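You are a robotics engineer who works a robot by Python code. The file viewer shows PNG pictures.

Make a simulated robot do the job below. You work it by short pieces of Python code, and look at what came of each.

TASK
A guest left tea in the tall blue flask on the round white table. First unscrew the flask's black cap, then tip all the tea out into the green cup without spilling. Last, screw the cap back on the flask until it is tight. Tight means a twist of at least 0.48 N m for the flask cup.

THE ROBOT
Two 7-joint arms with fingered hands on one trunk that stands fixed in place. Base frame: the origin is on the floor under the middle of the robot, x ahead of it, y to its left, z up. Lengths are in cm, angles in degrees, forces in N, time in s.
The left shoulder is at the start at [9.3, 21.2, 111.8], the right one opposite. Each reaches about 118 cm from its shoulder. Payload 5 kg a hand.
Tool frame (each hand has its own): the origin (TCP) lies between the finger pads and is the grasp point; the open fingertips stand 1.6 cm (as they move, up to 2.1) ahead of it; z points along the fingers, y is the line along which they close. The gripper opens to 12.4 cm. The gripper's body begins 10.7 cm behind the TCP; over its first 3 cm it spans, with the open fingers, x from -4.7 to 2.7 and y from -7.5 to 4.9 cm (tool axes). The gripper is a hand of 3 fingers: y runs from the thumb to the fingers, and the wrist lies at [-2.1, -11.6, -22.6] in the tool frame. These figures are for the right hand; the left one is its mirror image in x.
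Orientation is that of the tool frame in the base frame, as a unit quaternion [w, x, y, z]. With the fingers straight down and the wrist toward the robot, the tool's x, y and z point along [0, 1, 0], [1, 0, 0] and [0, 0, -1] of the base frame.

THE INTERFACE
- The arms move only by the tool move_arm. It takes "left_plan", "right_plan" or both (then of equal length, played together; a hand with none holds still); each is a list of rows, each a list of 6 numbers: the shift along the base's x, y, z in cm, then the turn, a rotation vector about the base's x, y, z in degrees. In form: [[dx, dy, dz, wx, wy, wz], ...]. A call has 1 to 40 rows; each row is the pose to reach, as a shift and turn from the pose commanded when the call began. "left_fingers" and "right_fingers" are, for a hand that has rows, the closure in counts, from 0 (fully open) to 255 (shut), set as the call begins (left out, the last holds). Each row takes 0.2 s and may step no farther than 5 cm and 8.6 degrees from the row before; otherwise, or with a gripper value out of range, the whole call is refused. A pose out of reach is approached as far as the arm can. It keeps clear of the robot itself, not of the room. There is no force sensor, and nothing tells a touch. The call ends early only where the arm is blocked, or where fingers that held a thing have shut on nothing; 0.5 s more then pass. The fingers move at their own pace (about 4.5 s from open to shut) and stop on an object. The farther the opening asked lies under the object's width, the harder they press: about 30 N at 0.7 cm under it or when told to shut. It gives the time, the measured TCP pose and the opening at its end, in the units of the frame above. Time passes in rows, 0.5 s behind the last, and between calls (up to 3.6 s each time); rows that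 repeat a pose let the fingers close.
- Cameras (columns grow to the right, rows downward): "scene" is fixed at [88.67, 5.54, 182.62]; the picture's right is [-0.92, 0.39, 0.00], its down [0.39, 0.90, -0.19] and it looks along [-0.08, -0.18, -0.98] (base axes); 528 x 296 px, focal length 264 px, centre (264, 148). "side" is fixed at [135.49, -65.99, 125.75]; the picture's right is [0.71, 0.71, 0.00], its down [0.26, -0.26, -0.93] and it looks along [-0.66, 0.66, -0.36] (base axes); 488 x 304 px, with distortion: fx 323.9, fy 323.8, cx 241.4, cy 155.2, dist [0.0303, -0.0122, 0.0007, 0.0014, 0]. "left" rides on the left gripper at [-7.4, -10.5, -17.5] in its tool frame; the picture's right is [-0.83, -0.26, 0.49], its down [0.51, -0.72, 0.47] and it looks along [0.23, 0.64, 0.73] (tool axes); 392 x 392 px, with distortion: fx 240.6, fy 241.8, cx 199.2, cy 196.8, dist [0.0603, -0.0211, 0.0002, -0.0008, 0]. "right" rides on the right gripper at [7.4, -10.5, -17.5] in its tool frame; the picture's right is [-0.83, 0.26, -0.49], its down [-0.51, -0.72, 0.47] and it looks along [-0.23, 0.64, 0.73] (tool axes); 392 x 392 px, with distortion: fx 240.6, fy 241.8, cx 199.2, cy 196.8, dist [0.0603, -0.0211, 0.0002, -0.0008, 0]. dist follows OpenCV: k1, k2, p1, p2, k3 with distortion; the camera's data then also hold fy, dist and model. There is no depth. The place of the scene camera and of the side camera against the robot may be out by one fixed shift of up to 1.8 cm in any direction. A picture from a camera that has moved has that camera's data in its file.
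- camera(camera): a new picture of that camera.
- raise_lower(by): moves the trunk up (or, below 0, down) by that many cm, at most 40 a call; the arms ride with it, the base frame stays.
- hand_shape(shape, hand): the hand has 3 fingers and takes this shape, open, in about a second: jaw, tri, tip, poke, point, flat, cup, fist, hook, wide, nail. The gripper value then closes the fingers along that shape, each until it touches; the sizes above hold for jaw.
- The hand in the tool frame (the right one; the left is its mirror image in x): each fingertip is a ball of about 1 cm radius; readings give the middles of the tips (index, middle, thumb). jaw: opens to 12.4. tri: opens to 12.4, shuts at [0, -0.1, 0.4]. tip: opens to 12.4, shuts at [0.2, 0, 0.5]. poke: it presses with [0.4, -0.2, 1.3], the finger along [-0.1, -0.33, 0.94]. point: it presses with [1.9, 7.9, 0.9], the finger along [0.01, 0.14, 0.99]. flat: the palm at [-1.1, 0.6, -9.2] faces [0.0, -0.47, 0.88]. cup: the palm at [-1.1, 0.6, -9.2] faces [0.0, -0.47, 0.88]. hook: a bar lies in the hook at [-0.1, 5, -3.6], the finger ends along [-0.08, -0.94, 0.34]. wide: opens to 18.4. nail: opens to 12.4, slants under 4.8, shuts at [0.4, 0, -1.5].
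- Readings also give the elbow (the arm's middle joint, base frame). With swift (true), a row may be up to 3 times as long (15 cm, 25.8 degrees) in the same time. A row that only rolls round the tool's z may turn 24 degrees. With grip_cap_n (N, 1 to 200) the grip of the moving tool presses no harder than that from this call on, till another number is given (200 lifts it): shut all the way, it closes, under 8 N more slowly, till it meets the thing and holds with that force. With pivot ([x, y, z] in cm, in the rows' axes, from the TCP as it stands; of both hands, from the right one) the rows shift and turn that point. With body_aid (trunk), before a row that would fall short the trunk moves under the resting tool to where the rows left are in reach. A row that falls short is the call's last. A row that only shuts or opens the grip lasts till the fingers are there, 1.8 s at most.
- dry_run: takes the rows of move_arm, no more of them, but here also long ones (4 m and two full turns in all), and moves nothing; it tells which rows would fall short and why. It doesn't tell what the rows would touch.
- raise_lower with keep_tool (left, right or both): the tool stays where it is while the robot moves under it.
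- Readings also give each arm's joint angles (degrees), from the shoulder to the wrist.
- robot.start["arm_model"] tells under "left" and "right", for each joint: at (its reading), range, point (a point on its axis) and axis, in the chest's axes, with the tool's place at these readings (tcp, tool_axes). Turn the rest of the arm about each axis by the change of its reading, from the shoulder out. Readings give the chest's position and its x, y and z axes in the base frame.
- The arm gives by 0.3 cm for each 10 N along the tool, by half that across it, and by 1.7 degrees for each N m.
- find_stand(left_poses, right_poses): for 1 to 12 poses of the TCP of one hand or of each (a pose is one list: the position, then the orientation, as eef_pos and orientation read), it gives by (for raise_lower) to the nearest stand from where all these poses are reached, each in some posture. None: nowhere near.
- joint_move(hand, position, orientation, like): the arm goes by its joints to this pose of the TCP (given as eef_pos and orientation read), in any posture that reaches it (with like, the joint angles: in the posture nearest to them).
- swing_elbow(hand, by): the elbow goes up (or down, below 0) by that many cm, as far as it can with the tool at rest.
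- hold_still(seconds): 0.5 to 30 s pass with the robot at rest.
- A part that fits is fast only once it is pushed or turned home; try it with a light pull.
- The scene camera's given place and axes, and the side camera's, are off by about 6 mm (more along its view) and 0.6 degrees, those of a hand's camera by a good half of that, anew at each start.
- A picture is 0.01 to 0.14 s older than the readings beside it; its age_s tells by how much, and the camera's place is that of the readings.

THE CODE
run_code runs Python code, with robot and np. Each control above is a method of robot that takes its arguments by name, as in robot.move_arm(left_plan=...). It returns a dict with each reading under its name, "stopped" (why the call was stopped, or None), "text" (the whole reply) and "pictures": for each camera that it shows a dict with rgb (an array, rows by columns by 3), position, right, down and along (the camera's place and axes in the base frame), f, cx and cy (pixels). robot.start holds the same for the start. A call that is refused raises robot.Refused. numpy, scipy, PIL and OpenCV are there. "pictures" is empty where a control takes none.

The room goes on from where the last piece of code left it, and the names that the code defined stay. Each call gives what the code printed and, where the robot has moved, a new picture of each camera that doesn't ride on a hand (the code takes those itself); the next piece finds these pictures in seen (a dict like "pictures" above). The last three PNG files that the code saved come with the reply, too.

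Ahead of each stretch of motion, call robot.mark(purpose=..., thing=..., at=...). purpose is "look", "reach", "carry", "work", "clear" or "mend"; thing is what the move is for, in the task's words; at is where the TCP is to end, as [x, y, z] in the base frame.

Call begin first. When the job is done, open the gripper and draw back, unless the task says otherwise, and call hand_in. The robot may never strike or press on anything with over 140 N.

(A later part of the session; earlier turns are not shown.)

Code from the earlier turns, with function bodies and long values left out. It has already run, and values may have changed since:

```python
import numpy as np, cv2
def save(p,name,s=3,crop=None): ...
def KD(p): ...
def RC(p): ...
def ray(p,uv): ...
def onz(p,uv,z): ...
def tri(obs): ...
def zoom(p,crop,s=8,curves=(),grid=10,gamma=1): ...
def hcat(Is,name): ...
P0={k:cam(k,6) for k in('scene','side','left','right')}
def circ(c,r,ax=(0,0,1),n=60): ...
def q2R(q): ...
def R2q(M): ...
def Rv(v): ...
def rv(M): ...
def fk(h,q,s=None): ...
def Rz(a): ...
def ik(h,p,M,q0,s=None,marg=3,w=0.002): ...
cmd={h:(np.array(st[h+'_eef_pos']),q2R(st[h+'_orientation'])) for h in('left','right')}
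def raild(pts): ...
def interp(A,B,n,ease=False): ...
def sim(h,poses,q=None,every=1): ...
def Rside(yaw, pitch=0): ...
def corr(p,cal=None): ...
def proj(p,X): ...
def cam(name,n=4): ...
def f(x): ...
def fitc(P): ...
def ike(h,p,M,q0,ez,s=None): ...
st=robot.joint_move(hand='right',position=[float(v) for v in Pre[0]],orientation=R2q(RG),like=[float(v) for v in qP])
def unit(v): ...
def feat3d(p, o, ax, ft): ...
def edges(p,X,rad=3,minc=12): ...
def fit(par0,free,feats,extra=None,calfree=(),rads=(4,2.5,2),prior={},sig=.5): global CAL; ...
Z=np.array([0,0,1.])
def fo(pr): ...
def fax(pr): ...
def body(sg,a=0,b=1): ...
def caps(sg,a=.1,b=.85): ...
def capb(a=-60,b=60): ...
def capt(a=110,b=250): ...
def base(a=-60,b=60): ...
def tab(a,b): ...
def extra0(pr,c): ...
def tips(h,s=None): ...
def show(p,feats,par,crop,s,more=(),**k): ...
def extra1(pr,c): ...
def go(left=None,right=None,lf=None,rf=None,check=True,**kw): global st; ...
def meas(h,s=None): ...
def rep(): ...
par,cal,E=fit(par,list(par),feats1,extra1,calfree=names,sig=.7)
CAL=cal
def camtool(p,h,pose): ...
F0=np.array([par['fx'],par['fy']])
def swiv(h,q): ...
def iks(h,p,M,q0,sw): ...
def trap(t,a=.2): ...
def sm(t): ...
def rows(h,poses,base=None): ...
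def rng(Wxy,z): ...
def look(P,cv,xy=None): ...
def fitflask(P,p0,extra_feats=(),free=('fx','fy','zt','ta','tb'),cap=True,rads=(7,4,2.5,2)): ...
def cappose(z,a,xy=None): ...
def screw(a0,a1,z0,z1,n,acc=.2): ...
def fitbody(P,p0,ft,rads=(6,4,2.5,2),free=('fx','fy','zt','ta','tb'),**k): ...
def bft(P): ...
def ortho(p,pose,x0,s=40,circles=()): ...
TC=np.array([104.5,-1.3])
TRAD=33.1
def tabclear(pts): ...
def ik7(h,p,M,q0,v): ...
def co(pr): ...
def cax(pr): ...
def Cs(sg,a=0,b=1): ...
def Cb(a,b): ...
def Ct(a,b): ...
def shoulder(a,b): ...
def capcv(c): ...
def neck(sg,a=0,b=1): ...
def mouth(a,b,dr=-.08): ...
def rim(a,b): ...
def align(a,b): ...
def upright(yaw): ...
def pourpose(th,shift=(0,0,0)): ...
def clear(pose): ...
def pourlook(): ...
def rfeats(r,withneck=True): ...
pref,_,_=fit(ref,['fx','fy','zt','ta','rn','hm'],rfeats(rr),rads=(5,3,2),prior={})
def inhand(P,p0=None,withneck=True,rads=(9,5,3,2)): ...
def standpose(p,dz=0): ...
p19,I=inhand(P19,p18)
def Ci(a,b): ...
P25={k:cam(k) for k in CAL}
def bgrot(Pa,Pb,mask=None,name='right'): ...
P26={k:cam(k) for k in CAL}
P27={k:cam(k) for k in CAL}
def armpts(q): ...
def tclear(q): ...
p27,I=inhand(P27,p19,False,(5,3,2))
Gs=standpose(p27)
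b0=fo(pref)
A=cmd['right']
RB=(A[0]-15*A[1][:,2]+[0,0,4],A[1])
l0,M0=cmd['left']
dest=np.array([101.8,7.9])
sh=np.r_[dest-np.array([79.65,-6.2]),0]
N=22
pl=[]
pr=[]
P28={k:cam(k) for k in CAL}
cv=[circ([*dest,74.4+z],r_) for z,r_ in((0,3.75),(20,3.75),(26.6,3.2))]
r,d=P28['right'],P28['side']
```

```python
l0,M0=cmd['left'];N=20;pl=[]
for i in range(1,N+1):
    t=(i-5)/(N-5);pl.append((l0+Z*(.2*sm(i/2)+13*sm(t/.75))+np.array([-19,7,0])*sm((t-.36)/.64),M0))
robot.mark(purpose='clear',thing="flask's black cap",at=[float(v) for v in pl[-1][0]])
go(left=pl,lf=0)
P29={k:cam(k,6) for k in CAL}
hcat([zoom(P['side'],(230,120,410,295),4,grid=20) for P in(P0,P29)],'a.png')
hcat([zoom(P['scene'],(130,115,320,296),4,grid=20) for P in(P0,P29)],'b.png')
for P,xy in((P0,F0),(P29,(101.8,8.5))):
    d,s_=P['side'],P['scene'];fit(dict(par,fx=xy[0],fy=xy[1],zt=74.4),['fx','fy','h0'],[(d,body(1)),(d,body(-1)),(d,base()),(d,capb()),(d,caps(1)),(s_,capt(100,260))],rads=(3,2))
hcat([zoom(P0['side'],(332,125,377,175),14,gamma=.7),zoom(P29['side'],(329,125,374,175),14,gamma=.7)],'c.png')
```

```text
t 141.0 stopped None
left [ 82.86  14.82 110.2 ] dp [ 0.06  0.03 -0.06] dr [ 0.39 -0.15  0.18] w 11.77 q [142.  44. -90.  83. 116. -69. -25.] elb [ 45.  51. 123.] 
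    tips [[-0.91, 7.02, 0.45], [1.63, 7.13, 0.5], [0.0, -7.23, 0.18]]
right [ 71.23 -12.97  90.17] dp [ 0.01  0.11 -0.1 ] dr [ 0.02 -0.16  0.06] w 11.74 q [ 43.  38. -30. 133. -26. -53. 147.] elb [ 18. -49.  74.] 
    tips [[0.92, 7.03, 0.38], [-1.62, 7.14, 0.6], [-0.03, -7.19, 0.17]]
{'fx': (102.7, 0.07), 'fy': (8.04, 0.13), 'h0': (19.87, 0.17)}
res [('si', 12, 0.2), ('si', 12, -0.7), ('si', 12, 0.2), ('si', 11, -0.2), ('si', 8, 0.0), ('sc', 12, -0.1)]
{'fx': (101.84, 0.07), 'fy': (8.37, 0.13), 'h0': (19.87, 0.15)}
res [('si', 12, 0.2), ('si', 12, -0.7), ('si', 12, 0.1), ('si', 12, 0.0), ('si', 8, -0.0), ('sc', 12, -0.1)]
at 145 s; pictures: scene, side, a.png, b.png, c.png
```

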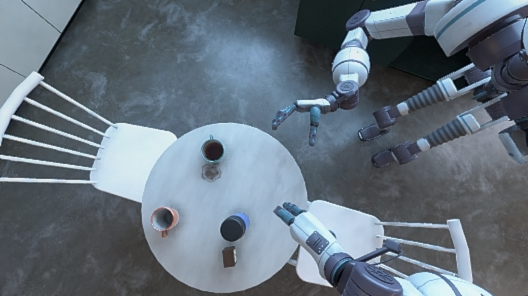

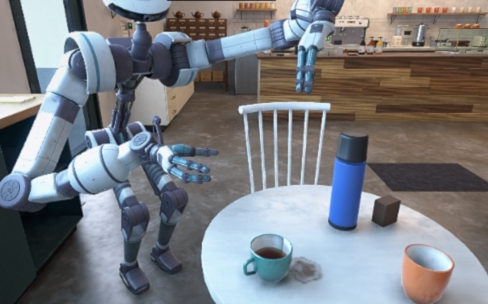

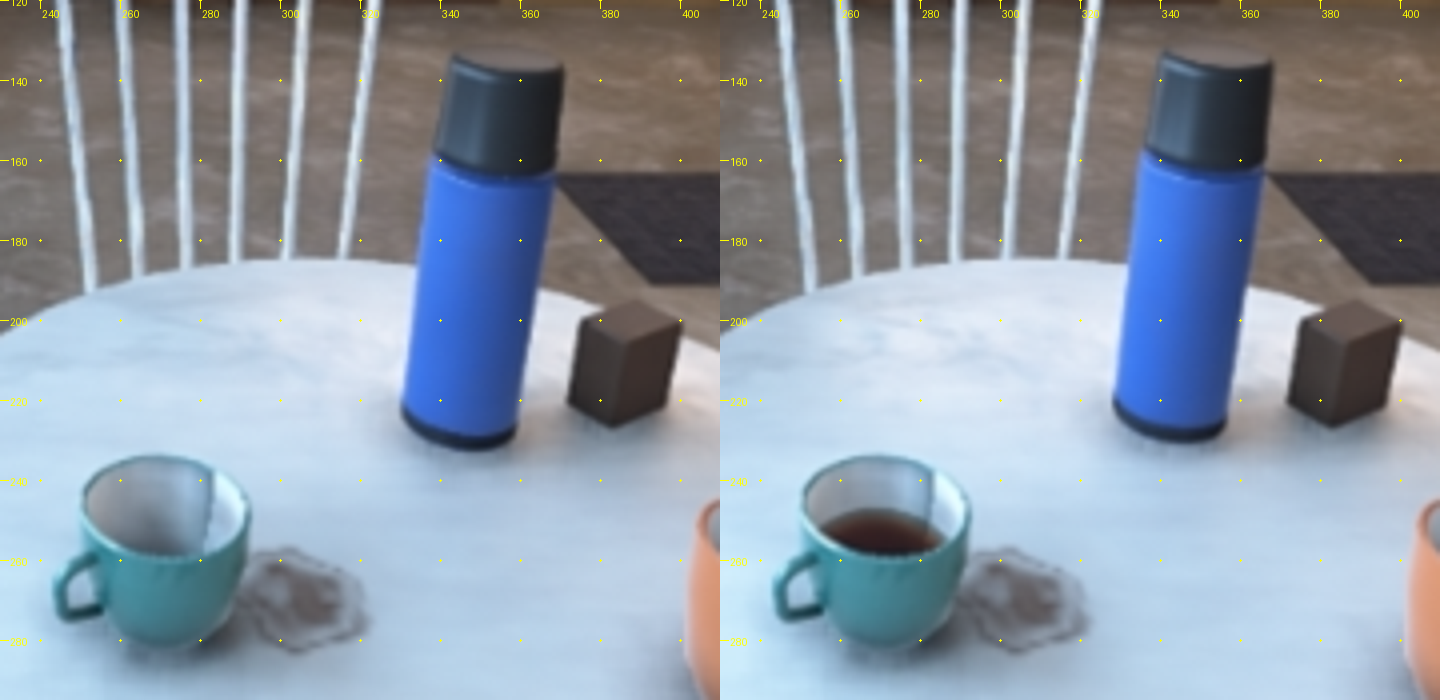

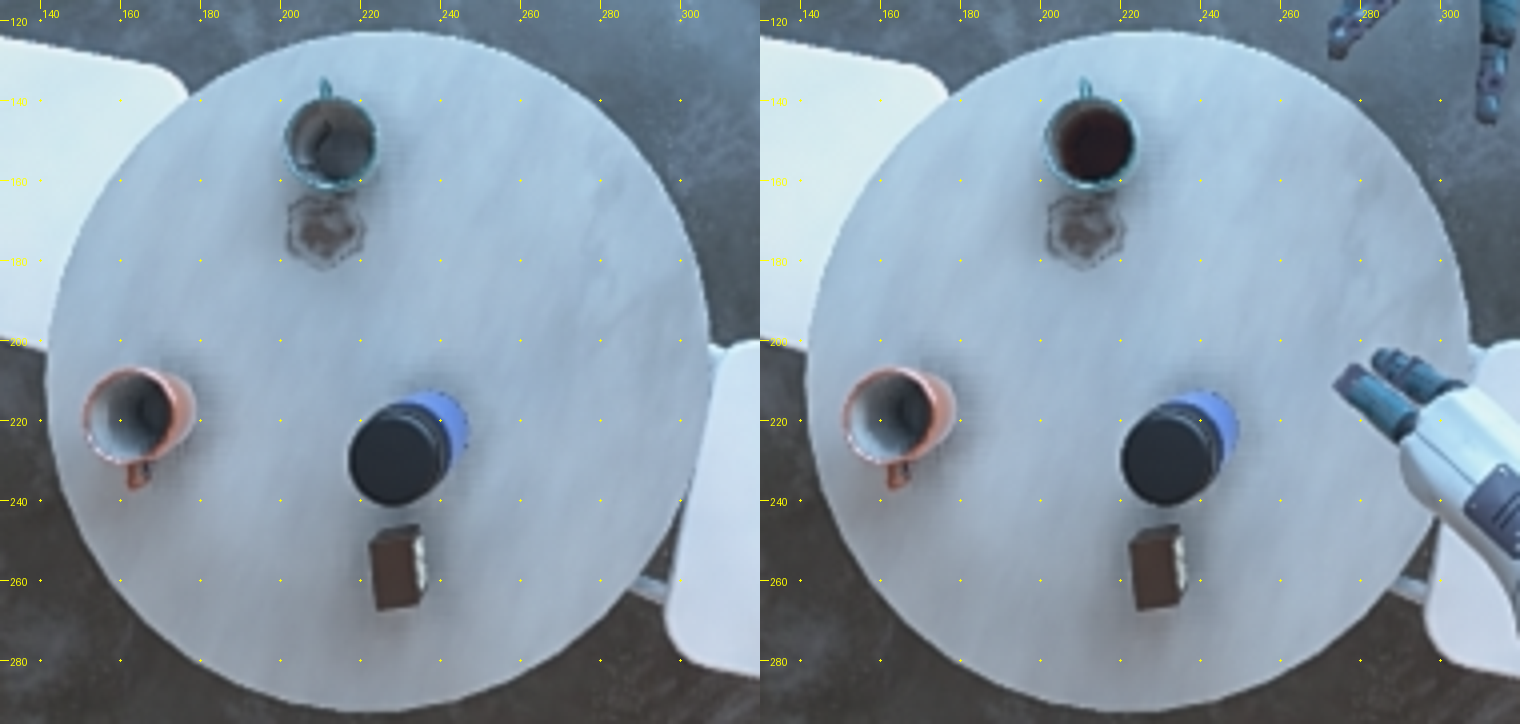

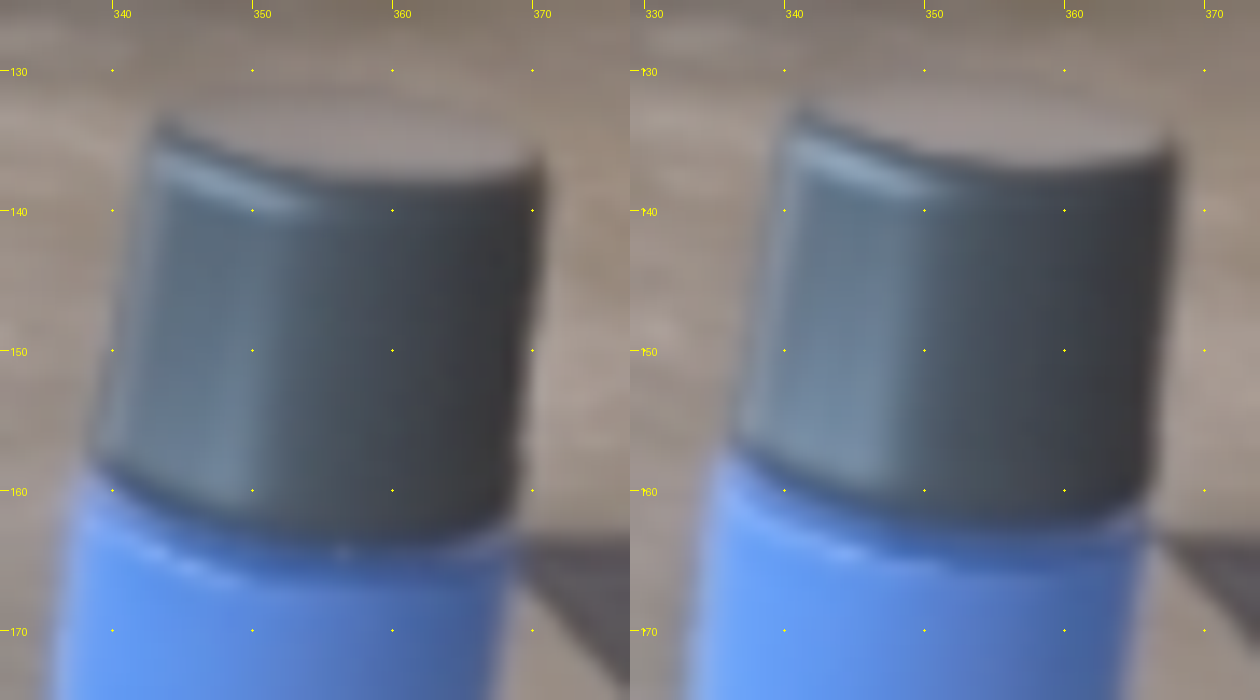

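Request:
hand_in()

```text
Handed in.
```

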